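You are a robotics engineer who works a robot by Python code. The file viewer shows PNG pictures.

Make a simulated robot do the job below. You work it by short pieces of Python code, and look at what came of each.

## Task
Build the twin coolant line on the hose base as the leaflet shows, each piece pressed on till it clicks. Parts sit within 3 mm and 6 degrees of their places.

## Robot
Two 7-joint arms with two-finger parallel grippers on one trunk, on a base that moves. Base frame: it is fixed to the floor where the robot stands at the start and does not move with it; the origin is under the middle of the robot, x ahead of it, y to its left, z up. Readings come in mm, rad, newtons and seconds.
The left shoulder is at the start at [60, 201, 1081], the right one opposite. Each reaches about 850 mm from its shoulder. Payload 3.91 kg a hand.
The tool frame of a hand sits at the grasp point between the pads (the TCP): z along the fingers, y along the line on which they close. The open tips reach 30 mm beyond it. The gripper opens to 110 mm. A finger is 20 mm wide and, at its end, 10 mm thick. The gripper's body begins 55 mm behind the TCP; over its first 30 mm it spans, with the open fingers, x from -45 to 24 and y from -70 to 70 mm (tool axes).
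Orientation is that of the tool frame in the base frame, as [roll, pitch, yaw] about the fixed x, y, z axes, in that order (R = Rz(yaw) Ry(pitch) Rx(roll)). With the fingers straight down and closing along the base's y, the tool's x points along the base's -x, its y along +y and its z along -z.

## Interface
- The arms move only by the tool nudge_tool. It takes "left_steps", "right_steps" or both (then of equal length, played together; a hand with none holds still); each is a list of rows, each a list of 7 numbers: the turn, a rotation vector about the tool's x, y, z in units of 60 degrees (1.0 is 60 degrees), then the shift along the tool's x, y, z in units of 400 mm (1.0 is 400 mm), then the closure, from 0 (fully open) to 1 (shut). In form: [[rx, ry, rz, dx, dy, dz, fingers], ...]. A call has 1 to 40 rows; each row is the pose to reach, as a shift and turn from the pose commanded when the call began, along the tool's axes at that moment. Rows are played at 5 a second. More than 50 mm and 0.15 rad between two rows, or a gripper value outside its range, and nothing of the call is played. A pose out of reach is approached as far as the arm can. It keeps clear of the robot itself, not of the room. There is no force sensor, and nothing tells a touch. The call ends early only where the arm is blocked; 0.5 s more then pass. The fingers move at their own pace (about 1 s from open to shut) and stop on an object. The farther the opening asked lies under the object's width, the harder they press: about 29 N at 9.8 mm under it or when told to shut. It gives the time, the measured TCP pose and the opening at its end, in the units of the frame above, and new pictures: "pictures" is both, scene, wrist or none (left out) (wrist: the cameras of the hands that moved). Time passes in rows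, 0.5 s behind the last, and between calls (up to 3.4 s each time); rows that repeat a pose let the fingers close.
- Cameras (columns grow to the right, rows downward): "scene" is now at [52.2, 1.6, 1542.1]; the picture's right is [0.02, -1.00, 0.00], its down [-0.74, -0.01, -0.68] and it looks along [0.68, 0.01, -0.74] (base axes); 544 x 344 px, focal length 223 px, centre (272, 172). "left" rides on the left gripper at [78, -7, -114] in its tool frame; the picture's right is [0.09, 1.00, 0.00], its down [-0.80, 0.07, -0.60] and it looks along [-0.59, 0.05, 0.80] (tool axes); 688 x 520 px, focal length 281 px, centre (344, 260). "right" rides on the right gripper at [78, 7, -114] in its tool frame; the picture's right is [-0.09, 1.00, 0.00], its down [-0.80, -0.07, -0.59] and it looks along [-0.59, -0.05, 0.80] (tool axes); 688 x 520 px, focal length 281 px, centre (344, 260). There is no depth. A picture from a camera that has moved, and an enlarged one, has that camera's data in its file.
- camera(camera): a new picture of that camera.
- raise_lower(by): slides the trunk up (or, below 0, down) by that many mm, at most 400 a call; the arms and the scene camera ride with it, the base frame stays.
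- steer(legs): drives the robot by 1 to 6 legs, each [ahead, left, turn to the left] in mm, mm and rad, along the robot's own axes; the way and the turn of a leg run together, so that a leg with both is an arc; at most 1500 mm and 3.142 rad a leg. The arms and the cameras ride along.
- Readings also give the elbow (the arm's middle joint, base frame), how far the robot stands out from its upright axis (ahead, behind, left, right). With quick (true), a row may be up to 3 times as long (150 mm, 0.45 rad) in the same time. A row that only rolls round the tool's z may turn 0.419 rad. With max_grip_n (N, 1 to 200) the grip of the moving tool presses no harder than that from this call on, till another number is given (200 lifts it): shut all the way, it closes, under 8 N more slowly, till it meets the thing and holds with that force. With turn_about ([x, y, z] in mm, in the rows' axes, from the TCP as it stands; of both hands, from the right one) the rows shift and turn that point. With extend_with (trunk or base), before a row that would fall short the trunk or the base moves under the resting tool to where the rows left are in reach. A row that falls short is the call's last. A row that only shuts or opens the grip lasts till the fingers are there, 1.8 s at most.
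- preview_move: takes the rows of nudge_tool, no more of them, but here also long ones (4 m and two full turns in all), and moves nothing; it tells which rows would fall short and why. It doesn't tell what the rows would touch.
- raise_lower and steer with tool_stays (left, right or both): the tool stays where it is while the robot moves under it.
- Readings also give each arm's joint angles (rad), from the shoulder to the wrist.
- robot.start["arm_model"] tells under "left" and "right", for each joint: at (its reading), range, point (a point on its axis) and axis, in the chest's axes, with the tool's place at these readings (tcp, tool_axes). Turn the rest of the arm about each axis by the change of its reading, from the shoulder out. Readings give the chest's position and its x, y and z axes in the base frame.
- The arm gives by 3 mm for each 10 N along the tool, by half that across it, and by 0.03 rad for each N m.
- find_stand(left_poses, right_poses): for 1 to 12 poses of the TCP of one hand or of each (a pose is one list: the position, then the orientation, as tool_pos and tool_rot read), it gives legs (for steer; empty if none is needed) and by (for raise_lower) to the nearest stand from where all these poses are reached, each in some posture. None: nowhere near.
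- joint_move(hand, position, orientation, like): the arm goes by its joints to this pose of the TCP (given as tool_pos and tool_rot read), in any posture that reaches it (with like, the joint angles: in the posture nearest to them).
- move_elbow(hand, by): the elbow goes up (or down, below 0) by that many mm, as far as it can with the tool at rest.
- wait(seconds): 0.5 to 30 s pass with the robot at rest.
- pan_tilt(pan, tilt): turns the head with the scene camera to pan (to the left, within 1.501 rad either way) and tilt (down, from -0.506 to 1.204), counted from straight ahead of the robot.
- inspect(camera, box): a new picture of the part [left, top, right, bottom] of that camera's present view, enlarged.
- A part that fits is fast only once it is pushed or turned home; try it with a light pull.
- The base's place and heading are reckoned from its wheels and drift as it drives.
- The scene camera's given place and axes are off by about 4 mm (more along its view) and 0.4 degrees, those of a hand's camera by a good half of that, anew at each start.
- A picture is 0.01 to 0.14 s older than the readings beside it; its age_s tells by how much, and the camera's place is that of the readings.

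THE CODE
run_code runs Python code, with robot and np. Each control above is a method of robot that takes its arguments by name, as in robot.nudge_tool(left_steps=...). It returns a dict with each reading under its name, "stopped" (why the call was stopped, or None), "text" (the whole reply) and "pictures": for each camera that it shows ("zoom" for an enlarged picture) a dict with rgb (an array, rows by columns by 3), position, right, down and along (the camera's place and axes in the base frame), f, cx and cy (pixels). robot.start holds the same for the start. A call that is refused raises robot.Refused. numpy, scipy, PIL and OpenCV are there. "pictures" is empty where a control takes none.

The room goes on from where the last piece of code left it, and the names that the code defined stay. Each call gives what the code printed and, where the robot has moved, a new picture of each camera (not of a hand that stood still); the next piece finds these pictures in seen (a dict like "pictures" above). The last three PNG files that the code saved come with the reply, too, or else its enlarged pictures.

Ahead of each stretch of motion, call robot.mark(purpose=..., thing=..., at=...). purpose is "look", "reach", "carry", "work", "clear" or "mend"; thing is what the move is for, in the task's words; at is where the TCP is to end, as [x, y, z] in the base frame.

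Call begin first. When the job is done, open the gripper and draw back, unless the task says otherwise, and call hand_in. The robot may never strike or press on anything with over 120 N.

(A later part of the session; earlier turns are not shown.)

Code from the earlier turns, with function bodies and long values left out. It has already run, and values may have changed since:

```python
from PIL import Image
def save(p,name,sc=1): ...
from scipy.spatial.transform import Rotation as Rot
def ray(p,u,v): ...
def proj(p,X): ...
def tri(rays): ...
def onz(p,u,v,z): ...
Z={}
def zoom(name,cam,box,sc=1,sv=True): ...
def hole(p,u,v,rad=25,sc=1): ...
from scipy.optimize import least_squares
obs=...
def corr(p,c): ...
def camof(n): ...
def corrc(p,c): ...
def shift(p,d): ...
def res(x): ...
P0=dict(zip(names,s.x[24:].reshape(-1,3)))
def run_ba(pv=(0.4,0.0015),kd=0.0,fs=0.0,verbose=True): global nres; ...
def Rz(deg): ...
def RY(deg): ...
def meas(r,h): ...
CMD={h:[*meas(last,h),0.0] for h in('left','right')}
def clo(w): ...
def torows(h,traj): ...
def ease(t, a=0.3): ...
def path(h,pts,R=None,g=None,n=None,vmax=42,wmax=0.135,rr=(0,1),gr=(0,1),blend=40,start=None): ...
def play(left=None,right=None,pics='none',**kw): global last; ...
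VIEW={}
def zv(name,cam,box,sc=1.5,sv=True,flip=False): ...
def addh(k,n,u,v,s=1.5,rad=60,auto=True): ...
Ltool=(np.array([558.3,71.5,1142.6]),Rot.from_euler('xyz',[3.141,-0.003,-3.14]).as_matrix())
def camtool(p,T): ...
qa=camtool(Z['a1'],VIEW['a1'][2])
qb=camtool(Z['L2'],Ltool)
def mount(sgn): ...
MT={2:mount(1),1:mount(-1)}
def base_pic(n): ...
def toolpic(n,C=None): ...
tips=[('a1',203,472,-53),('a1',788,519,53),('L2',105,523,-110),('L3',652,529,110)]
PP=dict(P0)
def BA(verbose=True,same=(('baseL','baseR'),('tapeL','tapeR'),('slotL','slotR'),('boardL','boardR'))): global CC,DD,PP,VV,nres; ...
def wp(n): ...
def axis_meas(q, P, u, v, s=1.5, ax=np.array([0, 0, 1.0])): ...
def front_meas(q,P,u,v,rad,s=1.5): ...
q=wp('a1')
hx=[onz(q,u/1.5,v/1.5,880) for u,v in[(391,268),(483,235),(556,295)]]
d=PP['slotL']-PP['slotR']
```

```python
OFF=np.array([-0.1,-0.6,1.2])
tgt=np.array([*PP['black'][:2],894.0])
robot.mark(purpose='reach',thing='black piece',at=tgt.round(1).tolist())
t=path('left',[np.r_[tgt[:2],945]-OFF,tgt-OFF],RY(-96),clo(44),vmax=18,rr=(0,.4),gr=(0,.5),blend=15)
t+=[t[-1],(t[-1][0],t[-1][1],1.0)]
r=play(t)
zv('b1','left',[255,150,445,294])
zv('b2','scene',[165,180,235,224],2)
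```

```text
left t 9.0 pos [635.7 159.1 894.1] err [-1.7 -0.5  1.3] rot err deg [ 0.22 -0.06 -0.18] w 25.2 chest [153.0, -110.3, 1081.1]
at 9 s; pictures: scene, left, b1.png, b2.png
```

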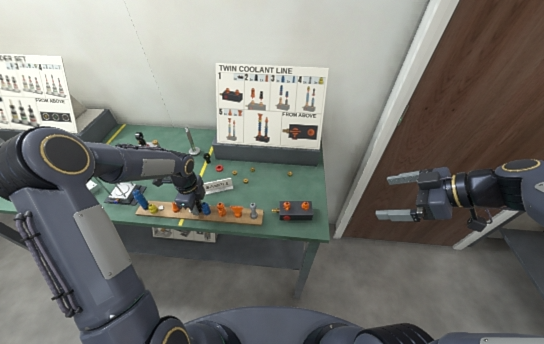

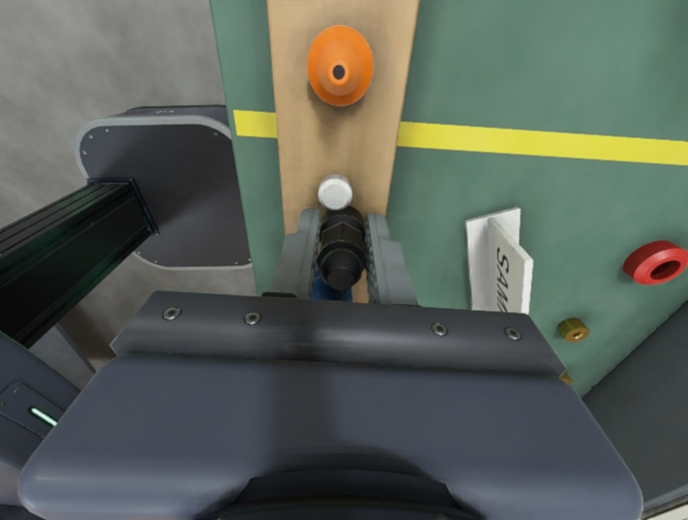

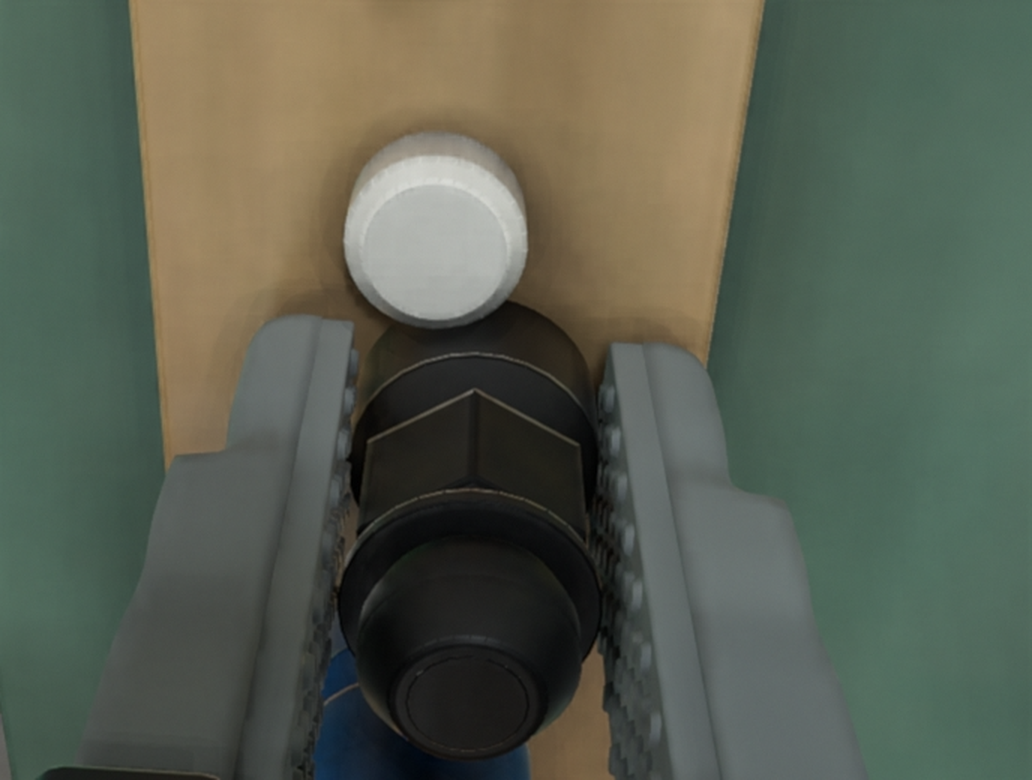

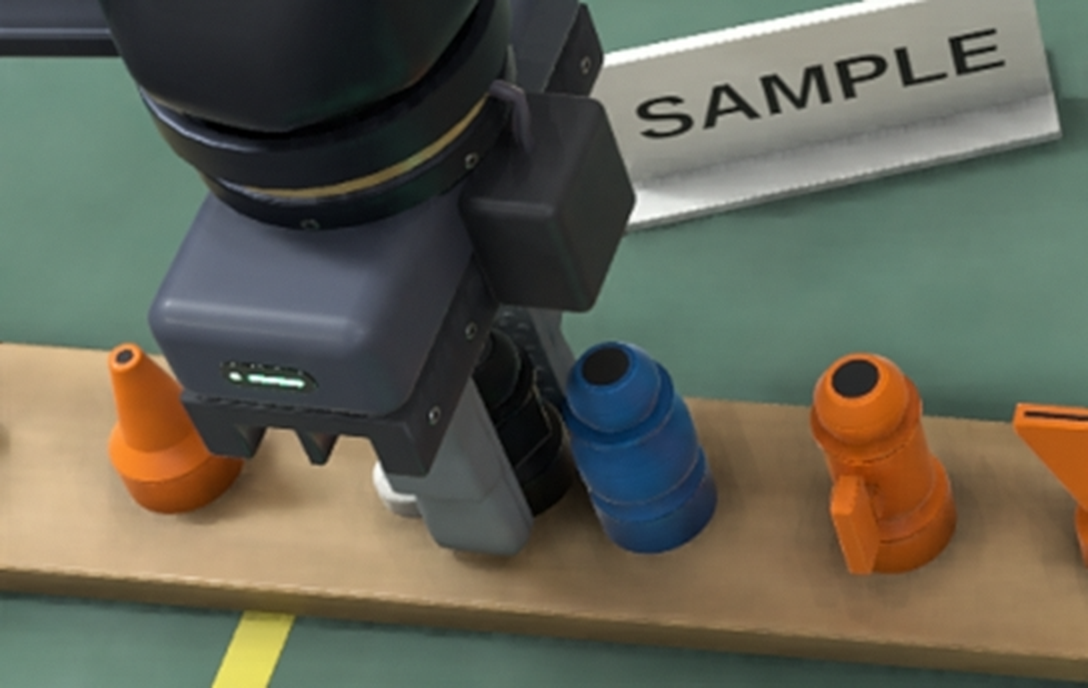

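```python
zv('b3','left',[275,15,405,113])
zv('b4','scene',[370,150,500,240],2)
from PIL import ImageDraw
def circ(q,P,r,ax=np.array([0,0,1.]),n=72):
    e1=np.cross(ax,[0,1.,0]);e1/=np.linalg.norm(e1);e2=np.cross(ax,e1);a=np.linspace(0,2*np.pi,n+1)
    return proj(q,np.array(P)+r*(np.outer(np.cos(a),e1)+np.outer(np.sin(a),e2)))
def overlay(n,q,circles,out,sc=1.5,flip=False):
    im=Image.fromarray(Z[n]['rgb']);im=im.resize((int(im.width*sc),int(im.height*sc)),Image.LANCZOS);d=ImageDraw.Draw(im)
    for P,r,col in circles:
        for x,y in circ(q,P,r)*sc: d.ellipse([x-1,y-1,x+1,y+1],fill=col)
    (im.rotate(180) if flip else im).save(out)
q=toolpic('b1')
print(onz(q,468/1.5,705/1.5,-18.9), onz(q,474/1.5,353/1.5,20), onz(q,352/1.5,321/1.5,30), onz(q,611/1.5,343/1.5,30))
c=onz(q,468/1.5,705/1.5,-18.9)
overlay('b1',q,[(c,5,'red'),(c,6.3,'red'),(c+[0,0,13.2],12,'red'),(c+[0,0,39],13,'lime'),(c+[0,0,52],13,'cyan')],'o.png')
```

```text
[ -0.8122  -0.5076 -18.9   ] [11.5449 -1.2115 20.    ] [  9.0041 -13.8324  30.    ] [ 8.8433 13.4796 30.    ]
at 9 s; pictures: b3.png, b4.png, o.png
```

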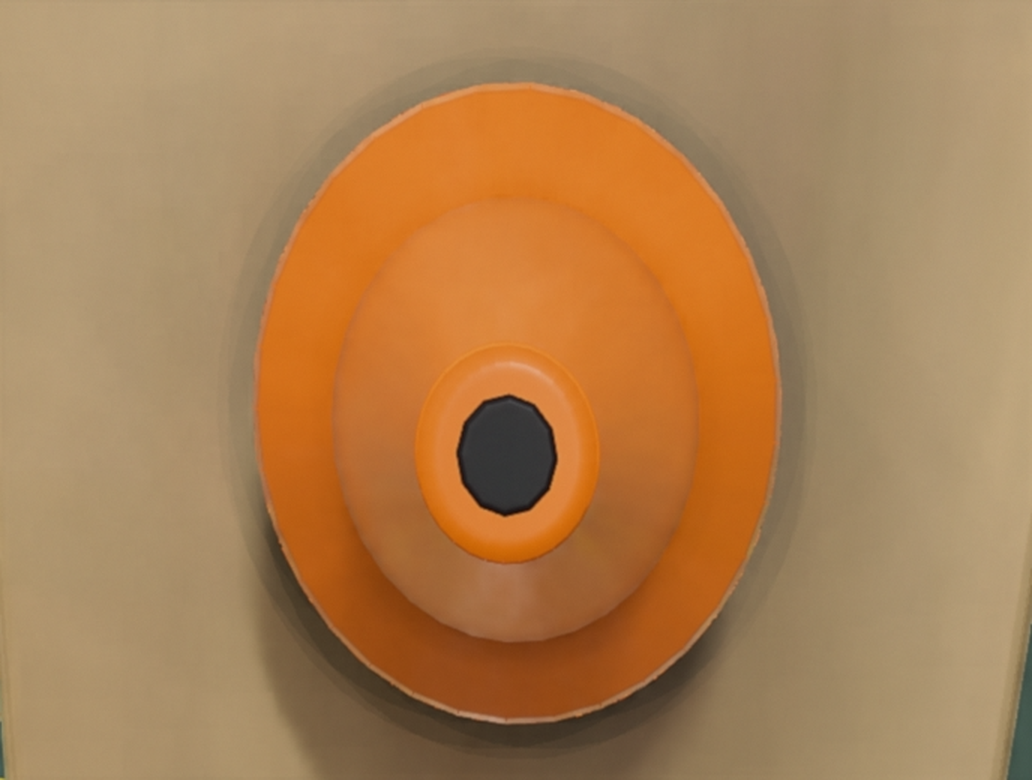

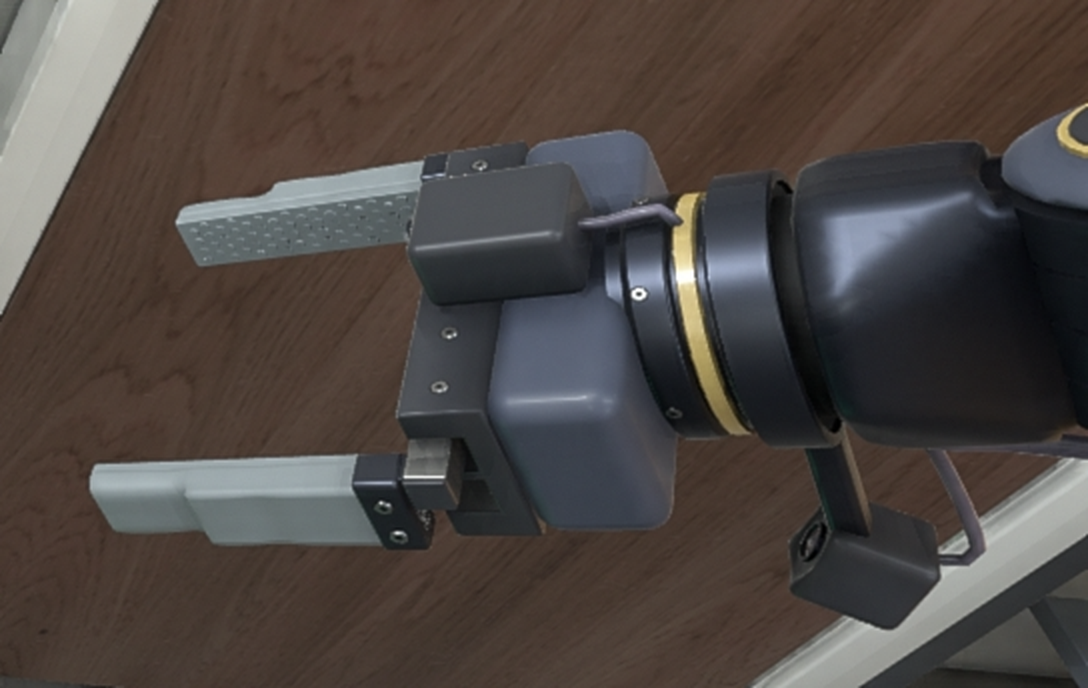

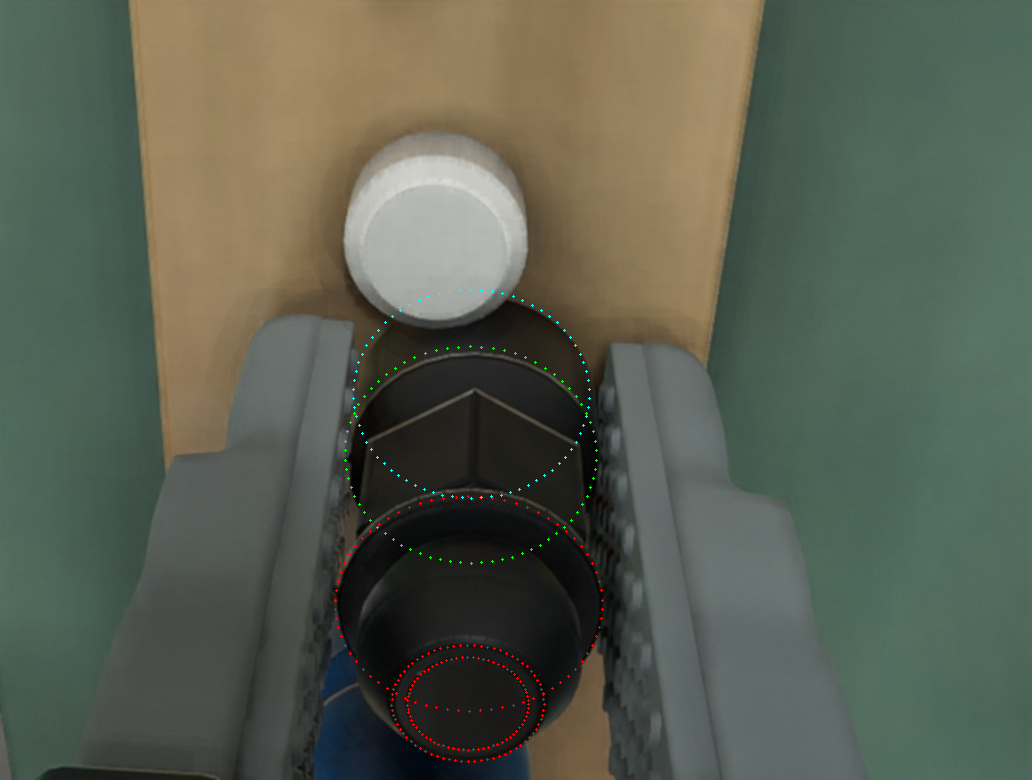

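```python
addh('round','b3',507,455,rad=80)
YAW=1.1
hold=np.array([-0.9,-0.2,32.0])  # socket mouth in tool frame
def tcp_for(mouth,R): return np.array(mouth)-R@hold
tgt=tcp_for(PP['baseR']+[0,0,12],RY(YAW))
robot.mark(purpose='carry',thing='black piece',at=tgt.round(1).tolist())
p=CMD['left'][0]
t=path('left',[[p[0],p[1],990],np.r_[(tgt-OFF)[:2],990],tgt-OFF],RY(YAW),vmax=40,rr=(.17,.92),blend=30)
print(len(t));r=play(t)
zv('c1','left',[255,140,445,284])
zv('c2','right',[285,75,420,177],flip=True)
zv('c3','scene',[255,175,325,225],2)
```

```text
round b3 -0.1 -1.2 [63.5 77. ]
24
left t 14.2 pos [ 635.4 -222.7  957.4] err [-0.4 -2.1  0.4] rot err deg [-0.09 -0.17 -0.15] w 25.2 chest [153.4, -111.4, 1080.5]
at 14 s; pictures: scene, left, c1.png, c2.png, c3.png
```

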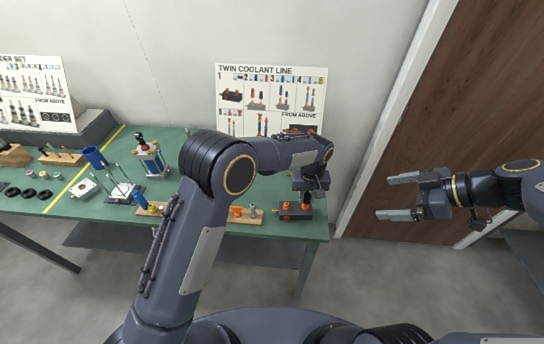

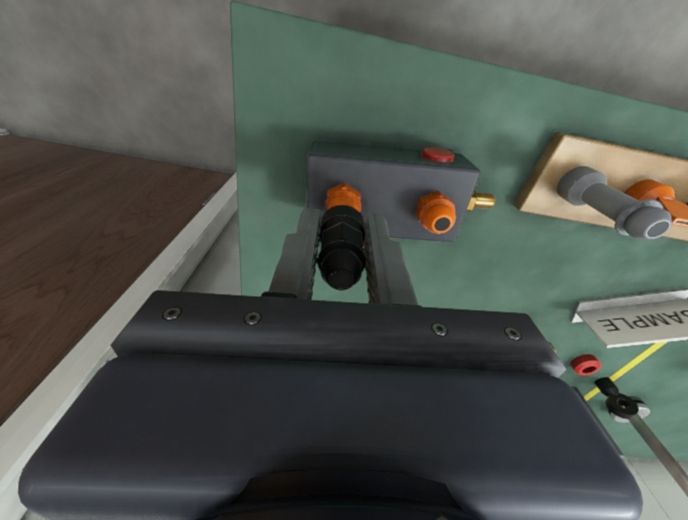

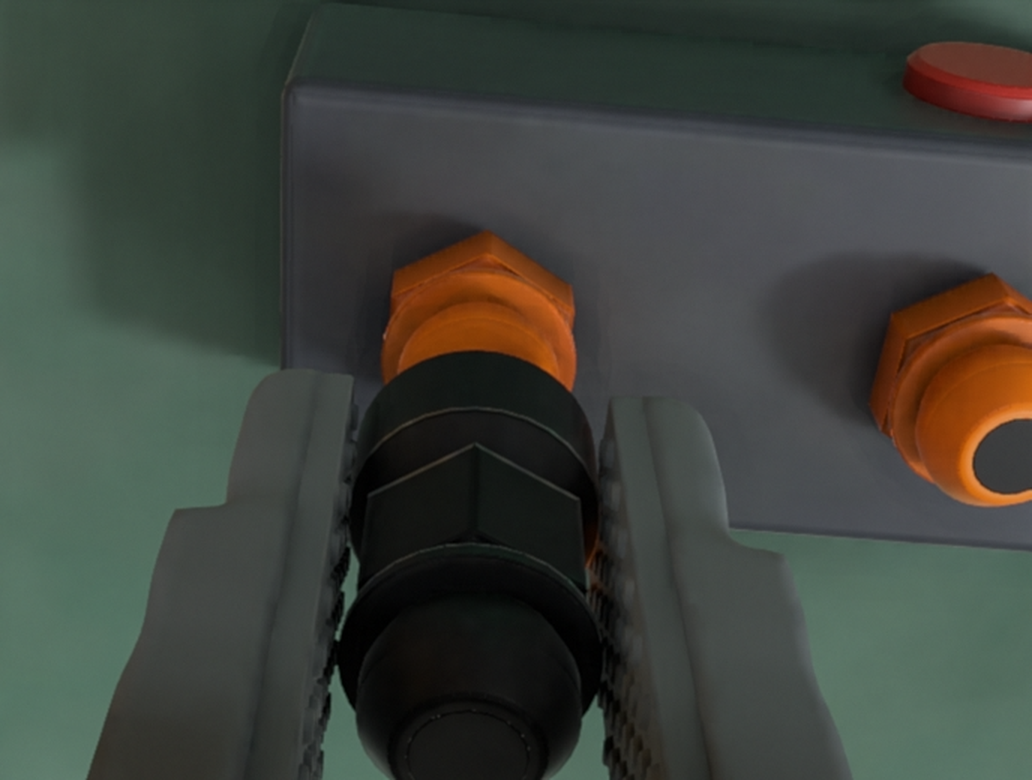

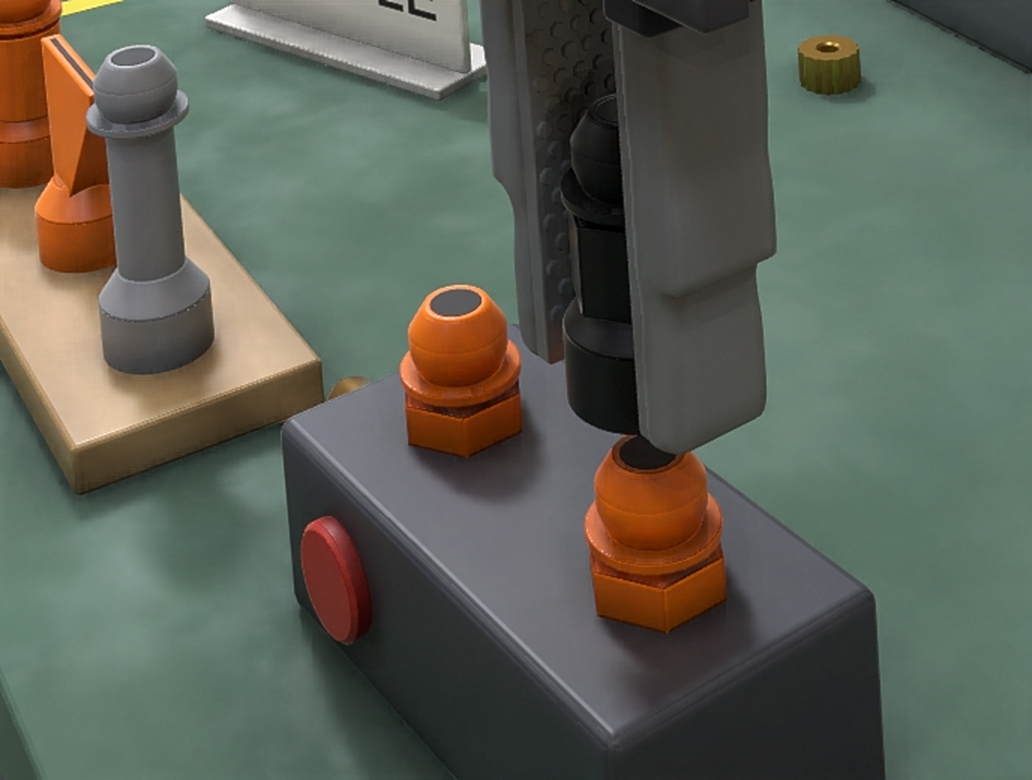

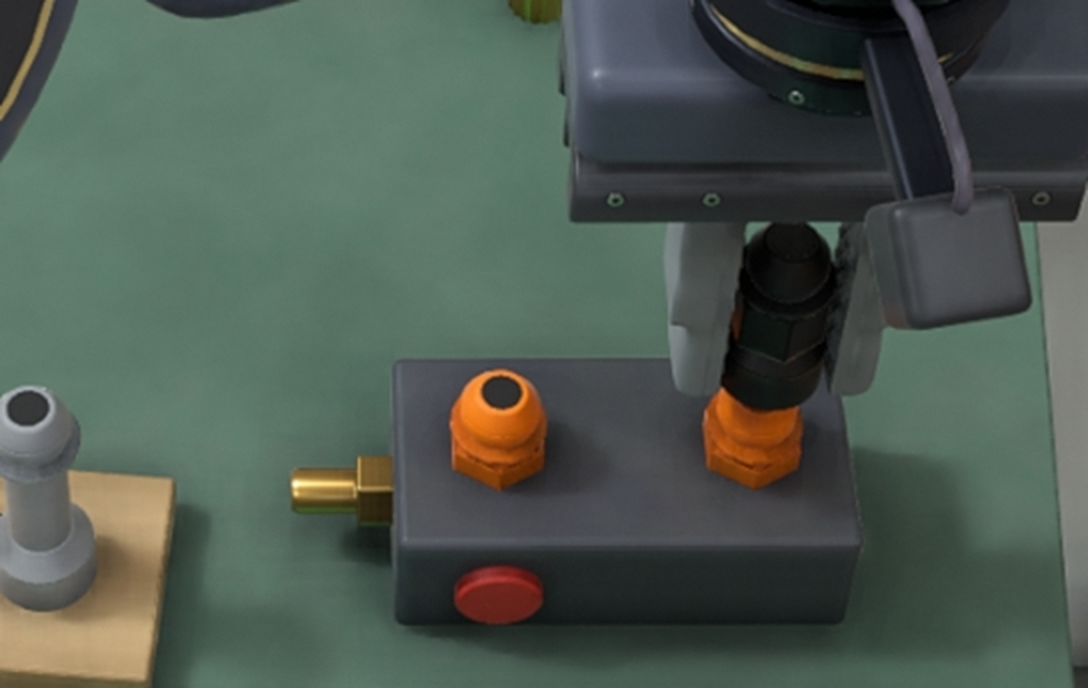

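```python
zv('c4','left',[390,140,520,238],sv=False);zv('c5','left',[545,150,685,255],sv=False)
def autoh(k,n,rad=60,P=None):
    uv=proj(wp(n),PP[k] if P is None else P);a,b,ev=hole(Z[n],*uv,rad=rad);print(k,n,(np.array([a,b])-uv).round(1),ev.round(1))
    obs[k]=[o for o in obs.get(k,[]) if o[0]!=n]+[(n,a,b,1)]
autoh('baseL','c4');autoh('grey','c5',70);autoh('baseL','c2',30);autoh('grey','c2',20);autoh('baseL','c3',20);autoh('grey','c3',20)
BA()
def fl(u,v): return 1032-u,780-v
q=wp('c2');P=PP['baseR']
print('side: socket left edge',[axis_meas(q,P,*fl(*p)) for p in[(563.5,335),(567.5,395)]],'collar',[axis_meas(q,P,*fl(*p)) for p in[(585,525),(722,520)]],'piece collar',axis_meas(q,P,*fl(560,192)))
print('mouth front',front_meas(q,P,*fl(632,433),13))
q=wp('c3');print('scene',[axis_meas(q,P,*p,s=2) for p in[(721,372),(821,372),(703,425),(803,425)]])
q=toolpic('c1');t,R=VIEW['c1'][2];Pt=R.T@(P-t);print('ball in tool',Pt)
print('left cam',[axis_meas(q,Pt,*p) for p in[(382,352),(577,360)]])
overlay('c1',q,[(Pt+[0,0,13.8],12,'red'),(Pt+[0,0,7],10,'lime'),(hold,13,'cyan'),(hold-[0,0,13],13,'cyan')],'o.png')
```

```text
baseL c4 [-2.6  1.8] [70.4 90.2]
grey c5 [-0.3  2.3] [ 58.8 114.5]
baseL c2 [ 3.2 -3.9] [18.  34.6]
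grey c2 [ 3.4 -2.5] [10.  27.9]
baseL c3 [-1.2  0.6] [16.8 20.3]
grey c3 [-1.4  0.5] [17.6 21.2]
cost 78.40773539227543 obs 44.45814058773807 136
[[ 1.3725 -0.4806 -5.8118 -0.0019  0.0043  0.0009]
 [ 2.4506 -0.2232 -0.3068 -0.0004 -0.0028 -0.0014]
 [ 0.6739 -1.7882 -2.8929  0.0028  0.0007 -0.0002]] [ 9.0688  0.9793 29.9579]
baseL [ 635.3 -157.6  913.9] [0.4 0.4 0.8]
baseR [ 636.6 -221.6  913.8] [0.5 0.4 0.8]
grey [615.6 -42.9 933.2] [0.4 0.4 0.8]
yellow [630.  314.3 897.8] [0.5 0.8 1.1]
round [636.4 236.  906.4] [0.4 0.5 0.9]
valve [623.8  68.7 920.8] [0.4 0.4 0.8]
short [628.  124.5 917.8] [0.3 0.4 0.9]
black [637.2 159.1 912.7] [0.3 0.4 0.9]
peg [641.5 292.  869. ] [0.7 0.8 1.3]
boardR [584.2 -70.5 860.7] [0.5 0.4 0.9]
tapeR [580.8 206.9 850.6] [0.4 0.5 1. ]
tapeL [581.7 218.8 850.5] [0.4 0.6 1. ]
long [644.9 347.5 957.7] [0.7 1.  1.2]
slotL [621.2  32.7 911.9] [0.4 0.4 0.8]
slotR [618.4  -7.  911.9] [0.4 0.4 0.8]
boardL [618.1 379.5 860.9] [0.7 1.1 1.1]
side: socket left edge [(np.float64(22.2), np.float64(-13.4)), (np.float64(11.3), np.float64(-13.4))] collar [(np.float64(-12.7), np.float64(-11.9)), (np.float64(-13.5), np.float64(12.0))] piece collar (np.float64(47.9), np.float64(-12.3))
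mouth front 11.3
scene [(np.float64(5.1), np.float64(-10.3)), (np.float64(14.1), np.float64(13.4)), (np.float64(-18.8), np.float64(-12.3)), (np.float64(-9.5), np.float64(11.9))]
ball in tool [-1.0856  1.1708 43.5712]
left cam [(np.float64(12.4), np.float64(-12.8)), (np.float64(11.0), np.float64(11.2))]
at 14 s; pictures: o.png
```

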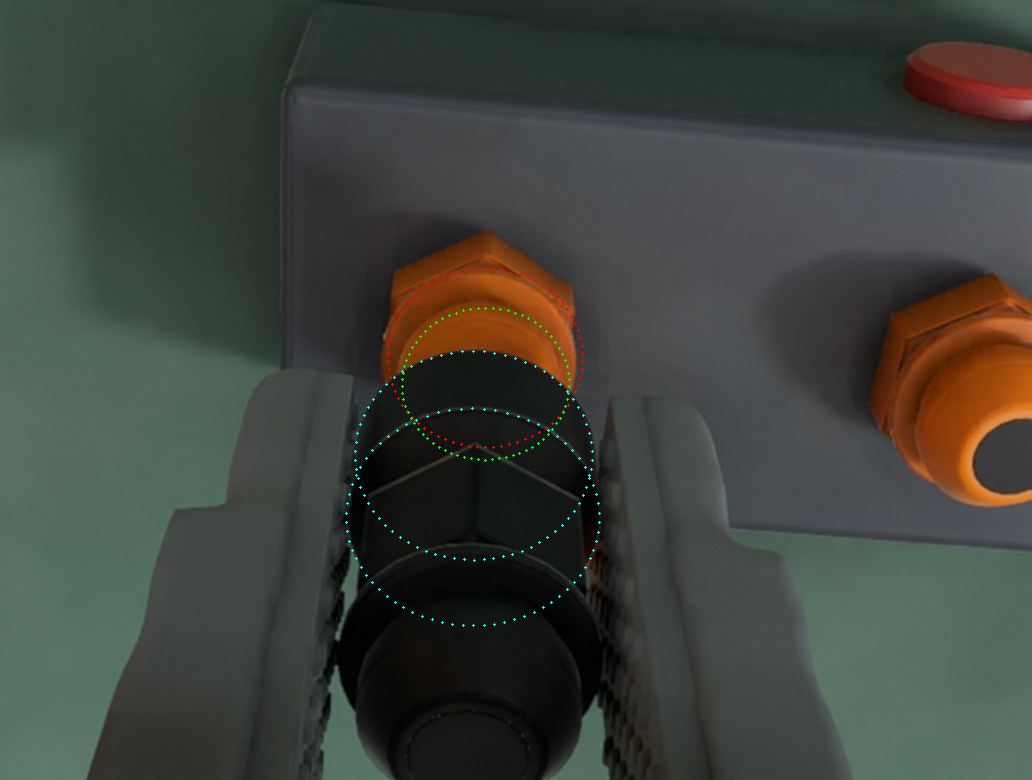

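```python
p=CMD['left'][0]+[0.5,0.5,0]
zc=p[2]-11.3  # commanded height at which the mouth is level with the ball's top
robot.mark(purpose='work',thing='black piece, pressed on till it clicks',at=[*(p+OFF)[:2].round(1).tolist(),round(zc-13+OFF[2],1)])
Rc=CMD['left'][1]
def line(zs,p,g=1.0): return [(np.array([p[0],p[1],z]),CMD['left'][1],g) for z in zs]
r=play(line(zc+np.array([8,4,0,-3,-6,-9,-12,-14.5,-17,-18]),p))
zv('d1','left',[255,150,445,294])
zv('d2','right',[285,75,420,177],flip=True)
```

```text
left t 16.5 pos [ 636.7 -221.   935.6] err [ 0.4 -0.9  7.9] rot err deg [-0.09 -0.23 -0.26] w 25.2 chest [153.0, -111.5, 1082.3]
at 17 s; pictures: scene, left, d1.png, d2.png
```

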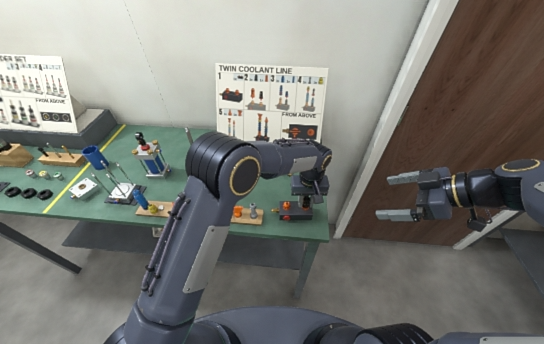

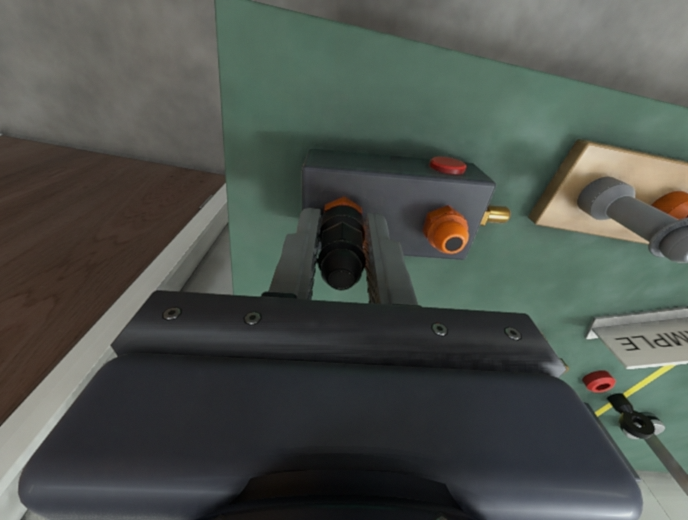

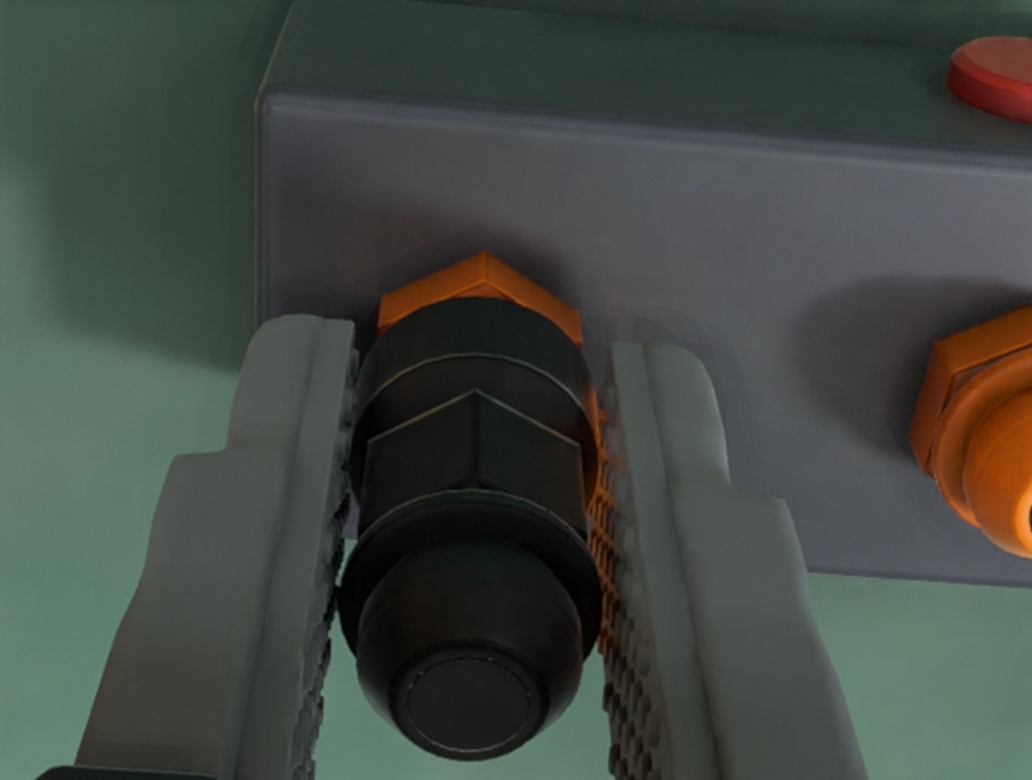

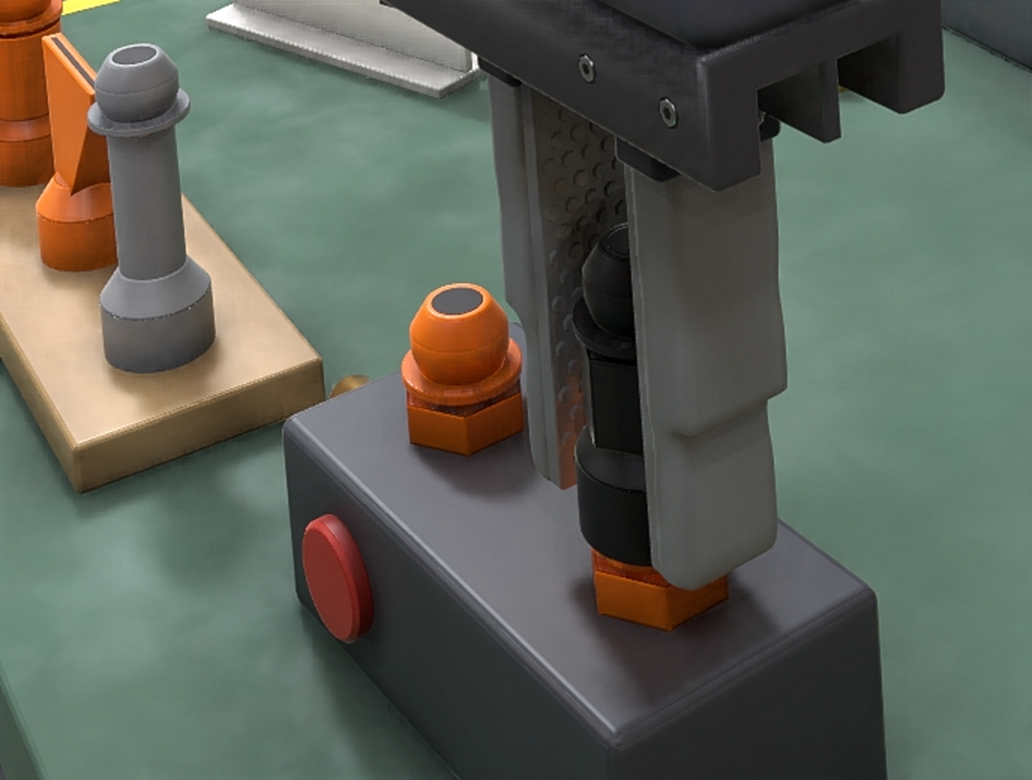

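```python
def local(n,refs,rad=30):
    # side/scene picture, turned a little so that known marks fall in place
    q=wp(n);e=[]
    for k in refs:
        uv=proj(q,PP[k]);a,b,ev=hole(Z[n],*uv,rad=rad);e.append([a-uv[0],b-uv[1]])
    print('shift',np.round(e,1));e=np.mean(e,0);q=dict(q);q['cx']+=e[0];q['cy']+=e[1];return q
q=local('d2',['baseL']);P=PP['baseR']
print('mouth front',front_meas(q,P,*fl(648,566),13),'left edge',axis_meas(q,P,*fl(579,500)))
zv('d3','right',[312,85,357,125],flip=True)
```

```text
shift [[ 2.1 -3. ]]
mouth front -12.7 left edge (np.float64(-8.3), np.float64(-13.0))
at 17 s; pictures: d3.png
```

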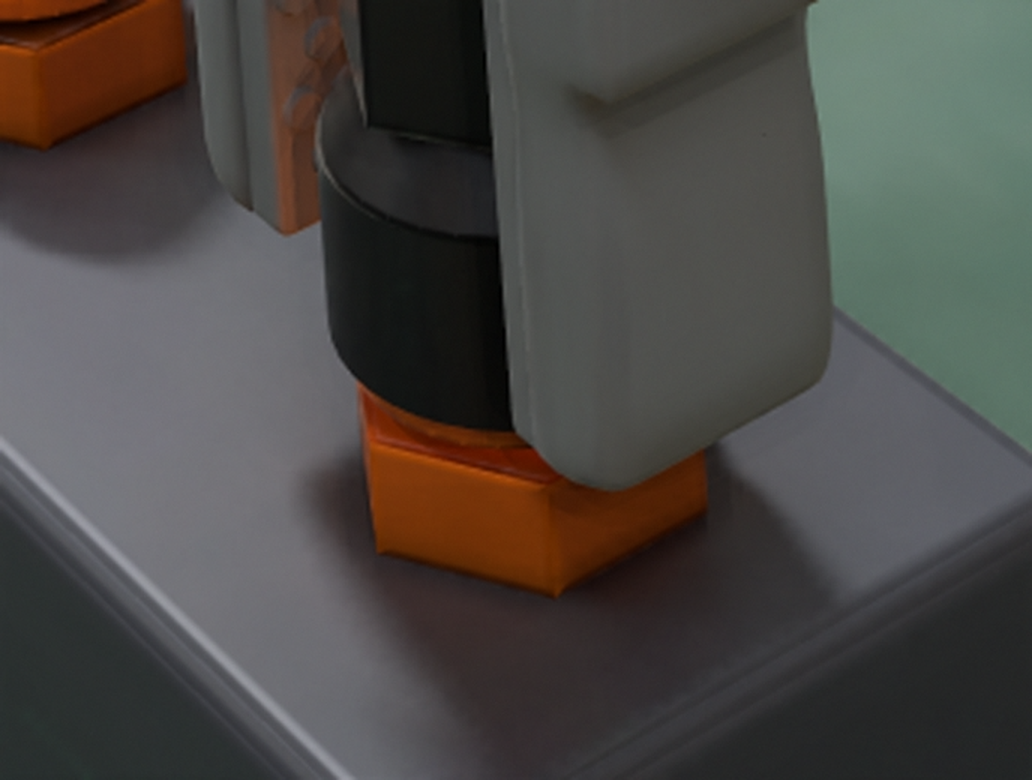

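```python
p=CMD['left'][0]
r=play(line(p[2]-np.array([1.5,3,4.5,6]),p))
zv('d1','left',[255,150,445,294])
zv('d2','right',[285,75,420,177],flip=True)
zv('d3','right',[312,85,357,125],flip=True)
```

```text
left t 17.6 pos [ 635.3 -222.1  932.2] err [-1.  -2.  10.5] rot err deg [-0.26 -0.12 -0.21] w 25.5 chest [152.7, -111.3, 1082.4]
at 18 s; pictures: scene, left, d1.png, d2.png, d3.png
```

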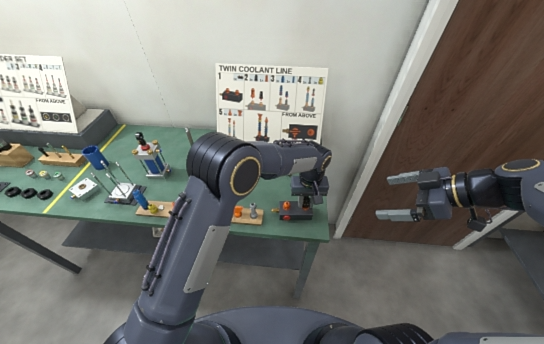

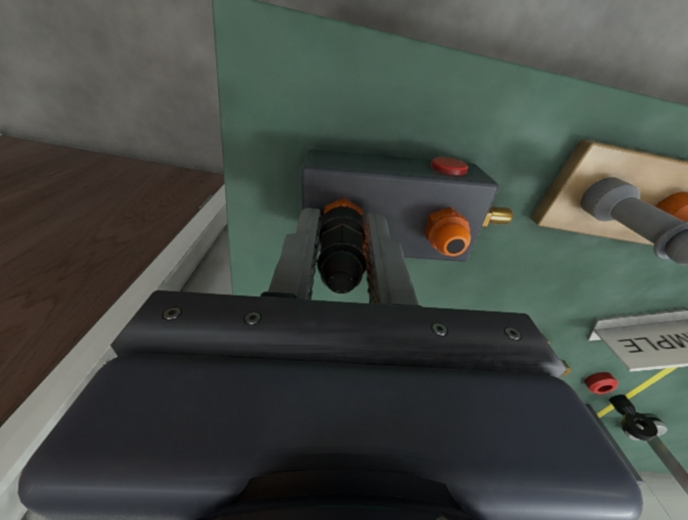

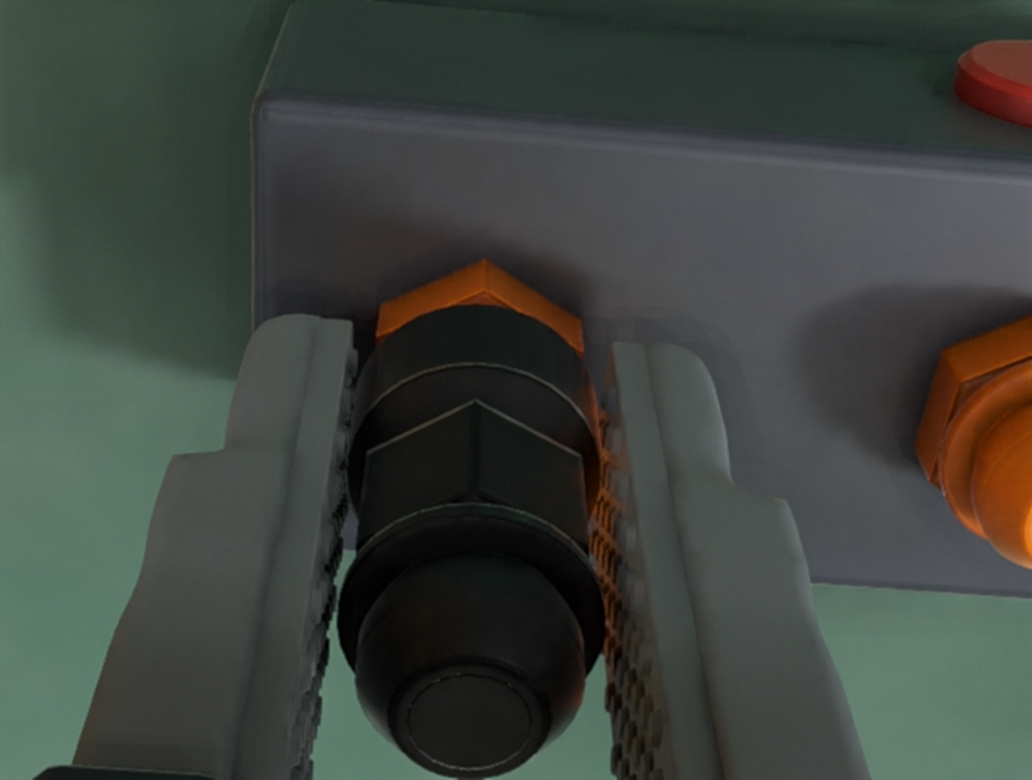

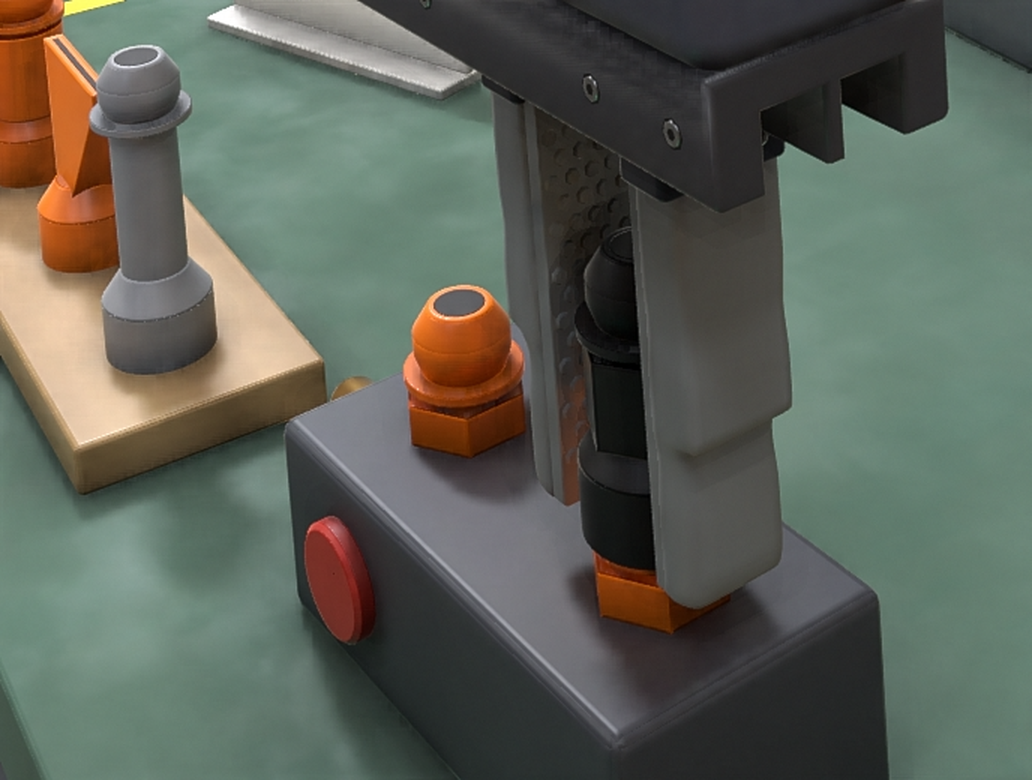

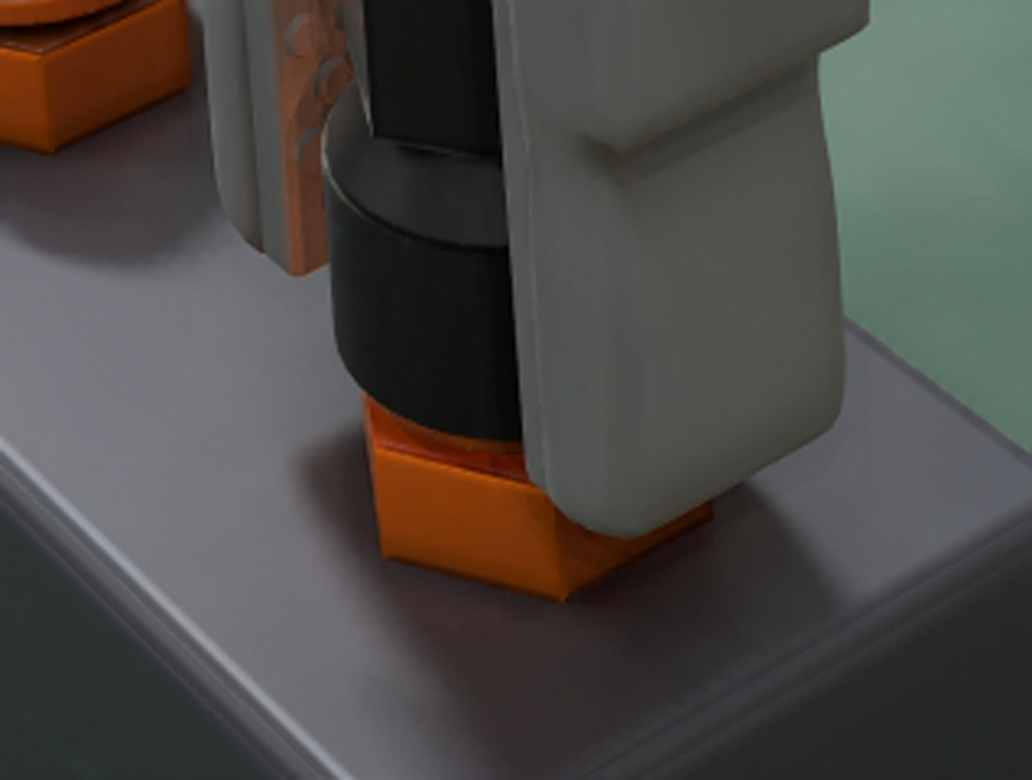

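```python
zv('e1','right',[245,200,305,265],flip=True)
zv('e2','scene',[240,108,285,148],2)
zv('e3','scene',[275,75,325,115],2)
```

```text
at 18 s; pictures: e1.png, e2.png, e3.png
```

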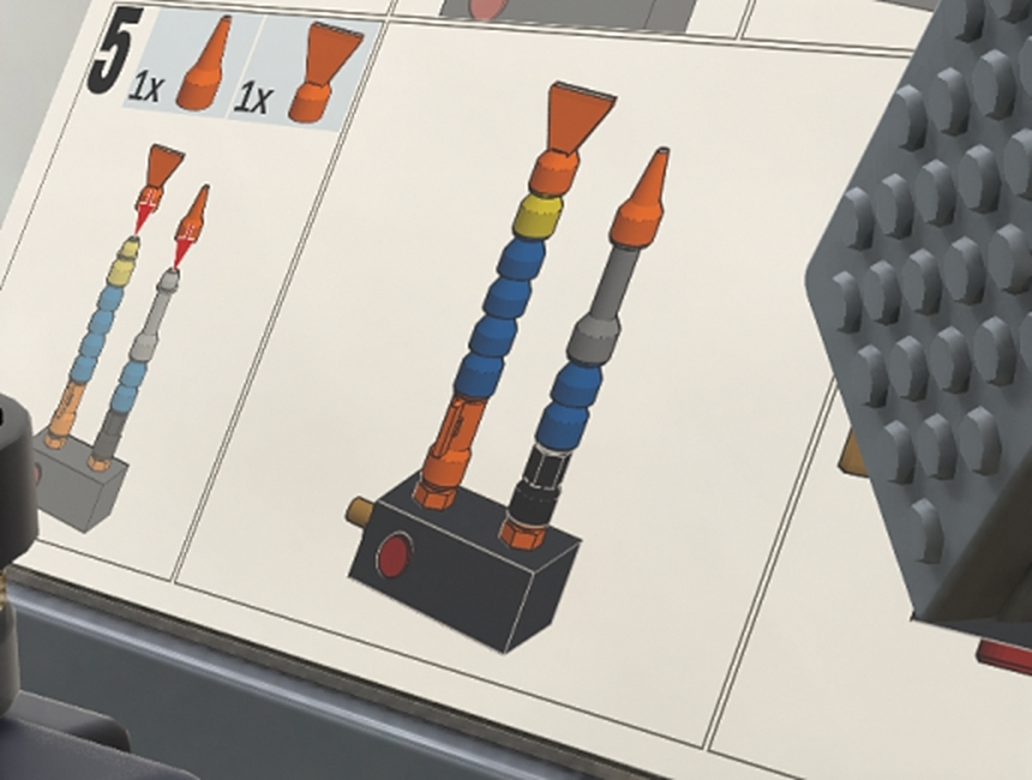

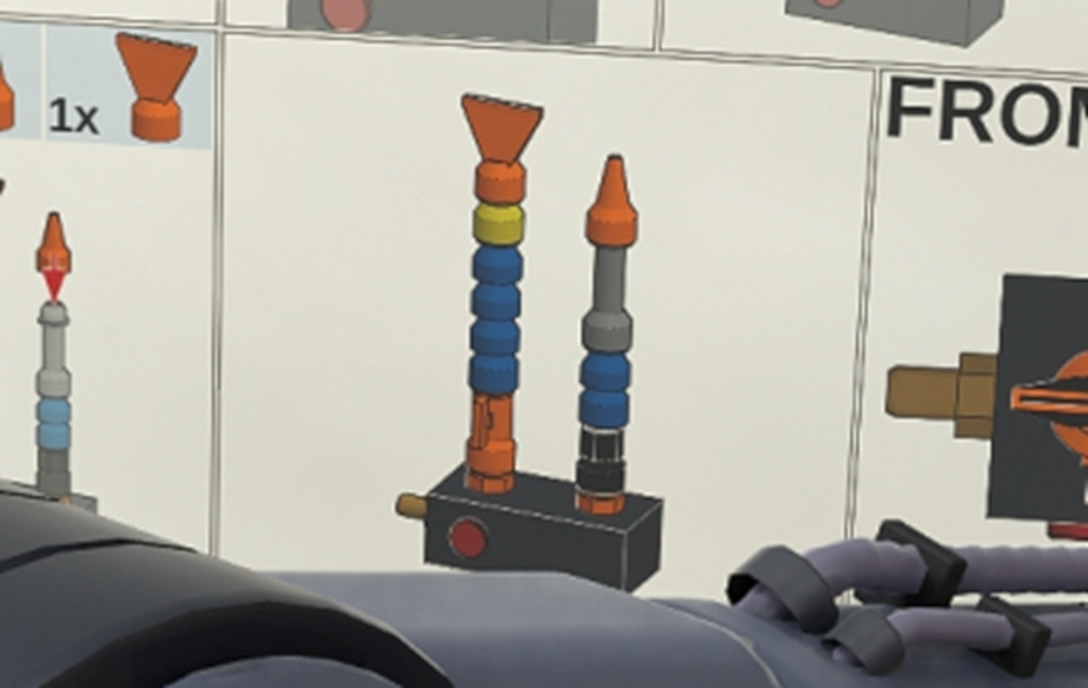

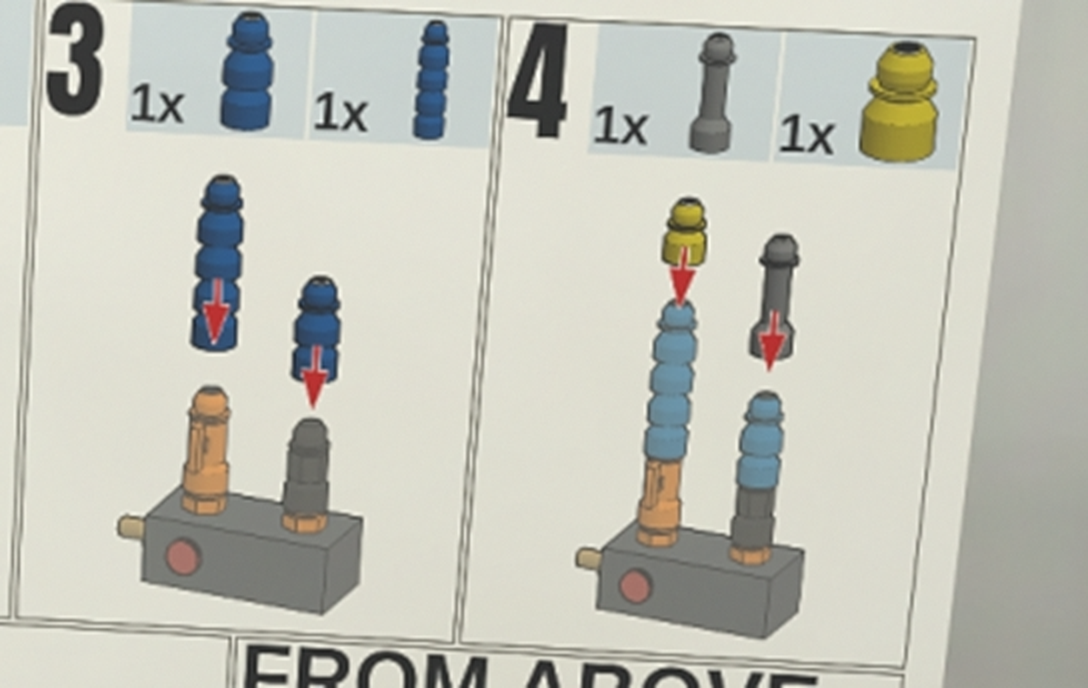

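```python
p=robot.inspect(camera='right',box=[250,212,290,252])['pictures']['zoom']
im=Image.fromarray(p['rgb']).rotate(180);print(im.size)
im.crop((130,20,480,290)).resize((1225,945),Image.BICUBIC).save('e4.png')
im.crop((60,250,410,520)).resize((1225,945),Image.BICUBIC).save('e5.png')
```

```text
(688, 520)
at 18 s; pictures: e4.png, e5.png
```

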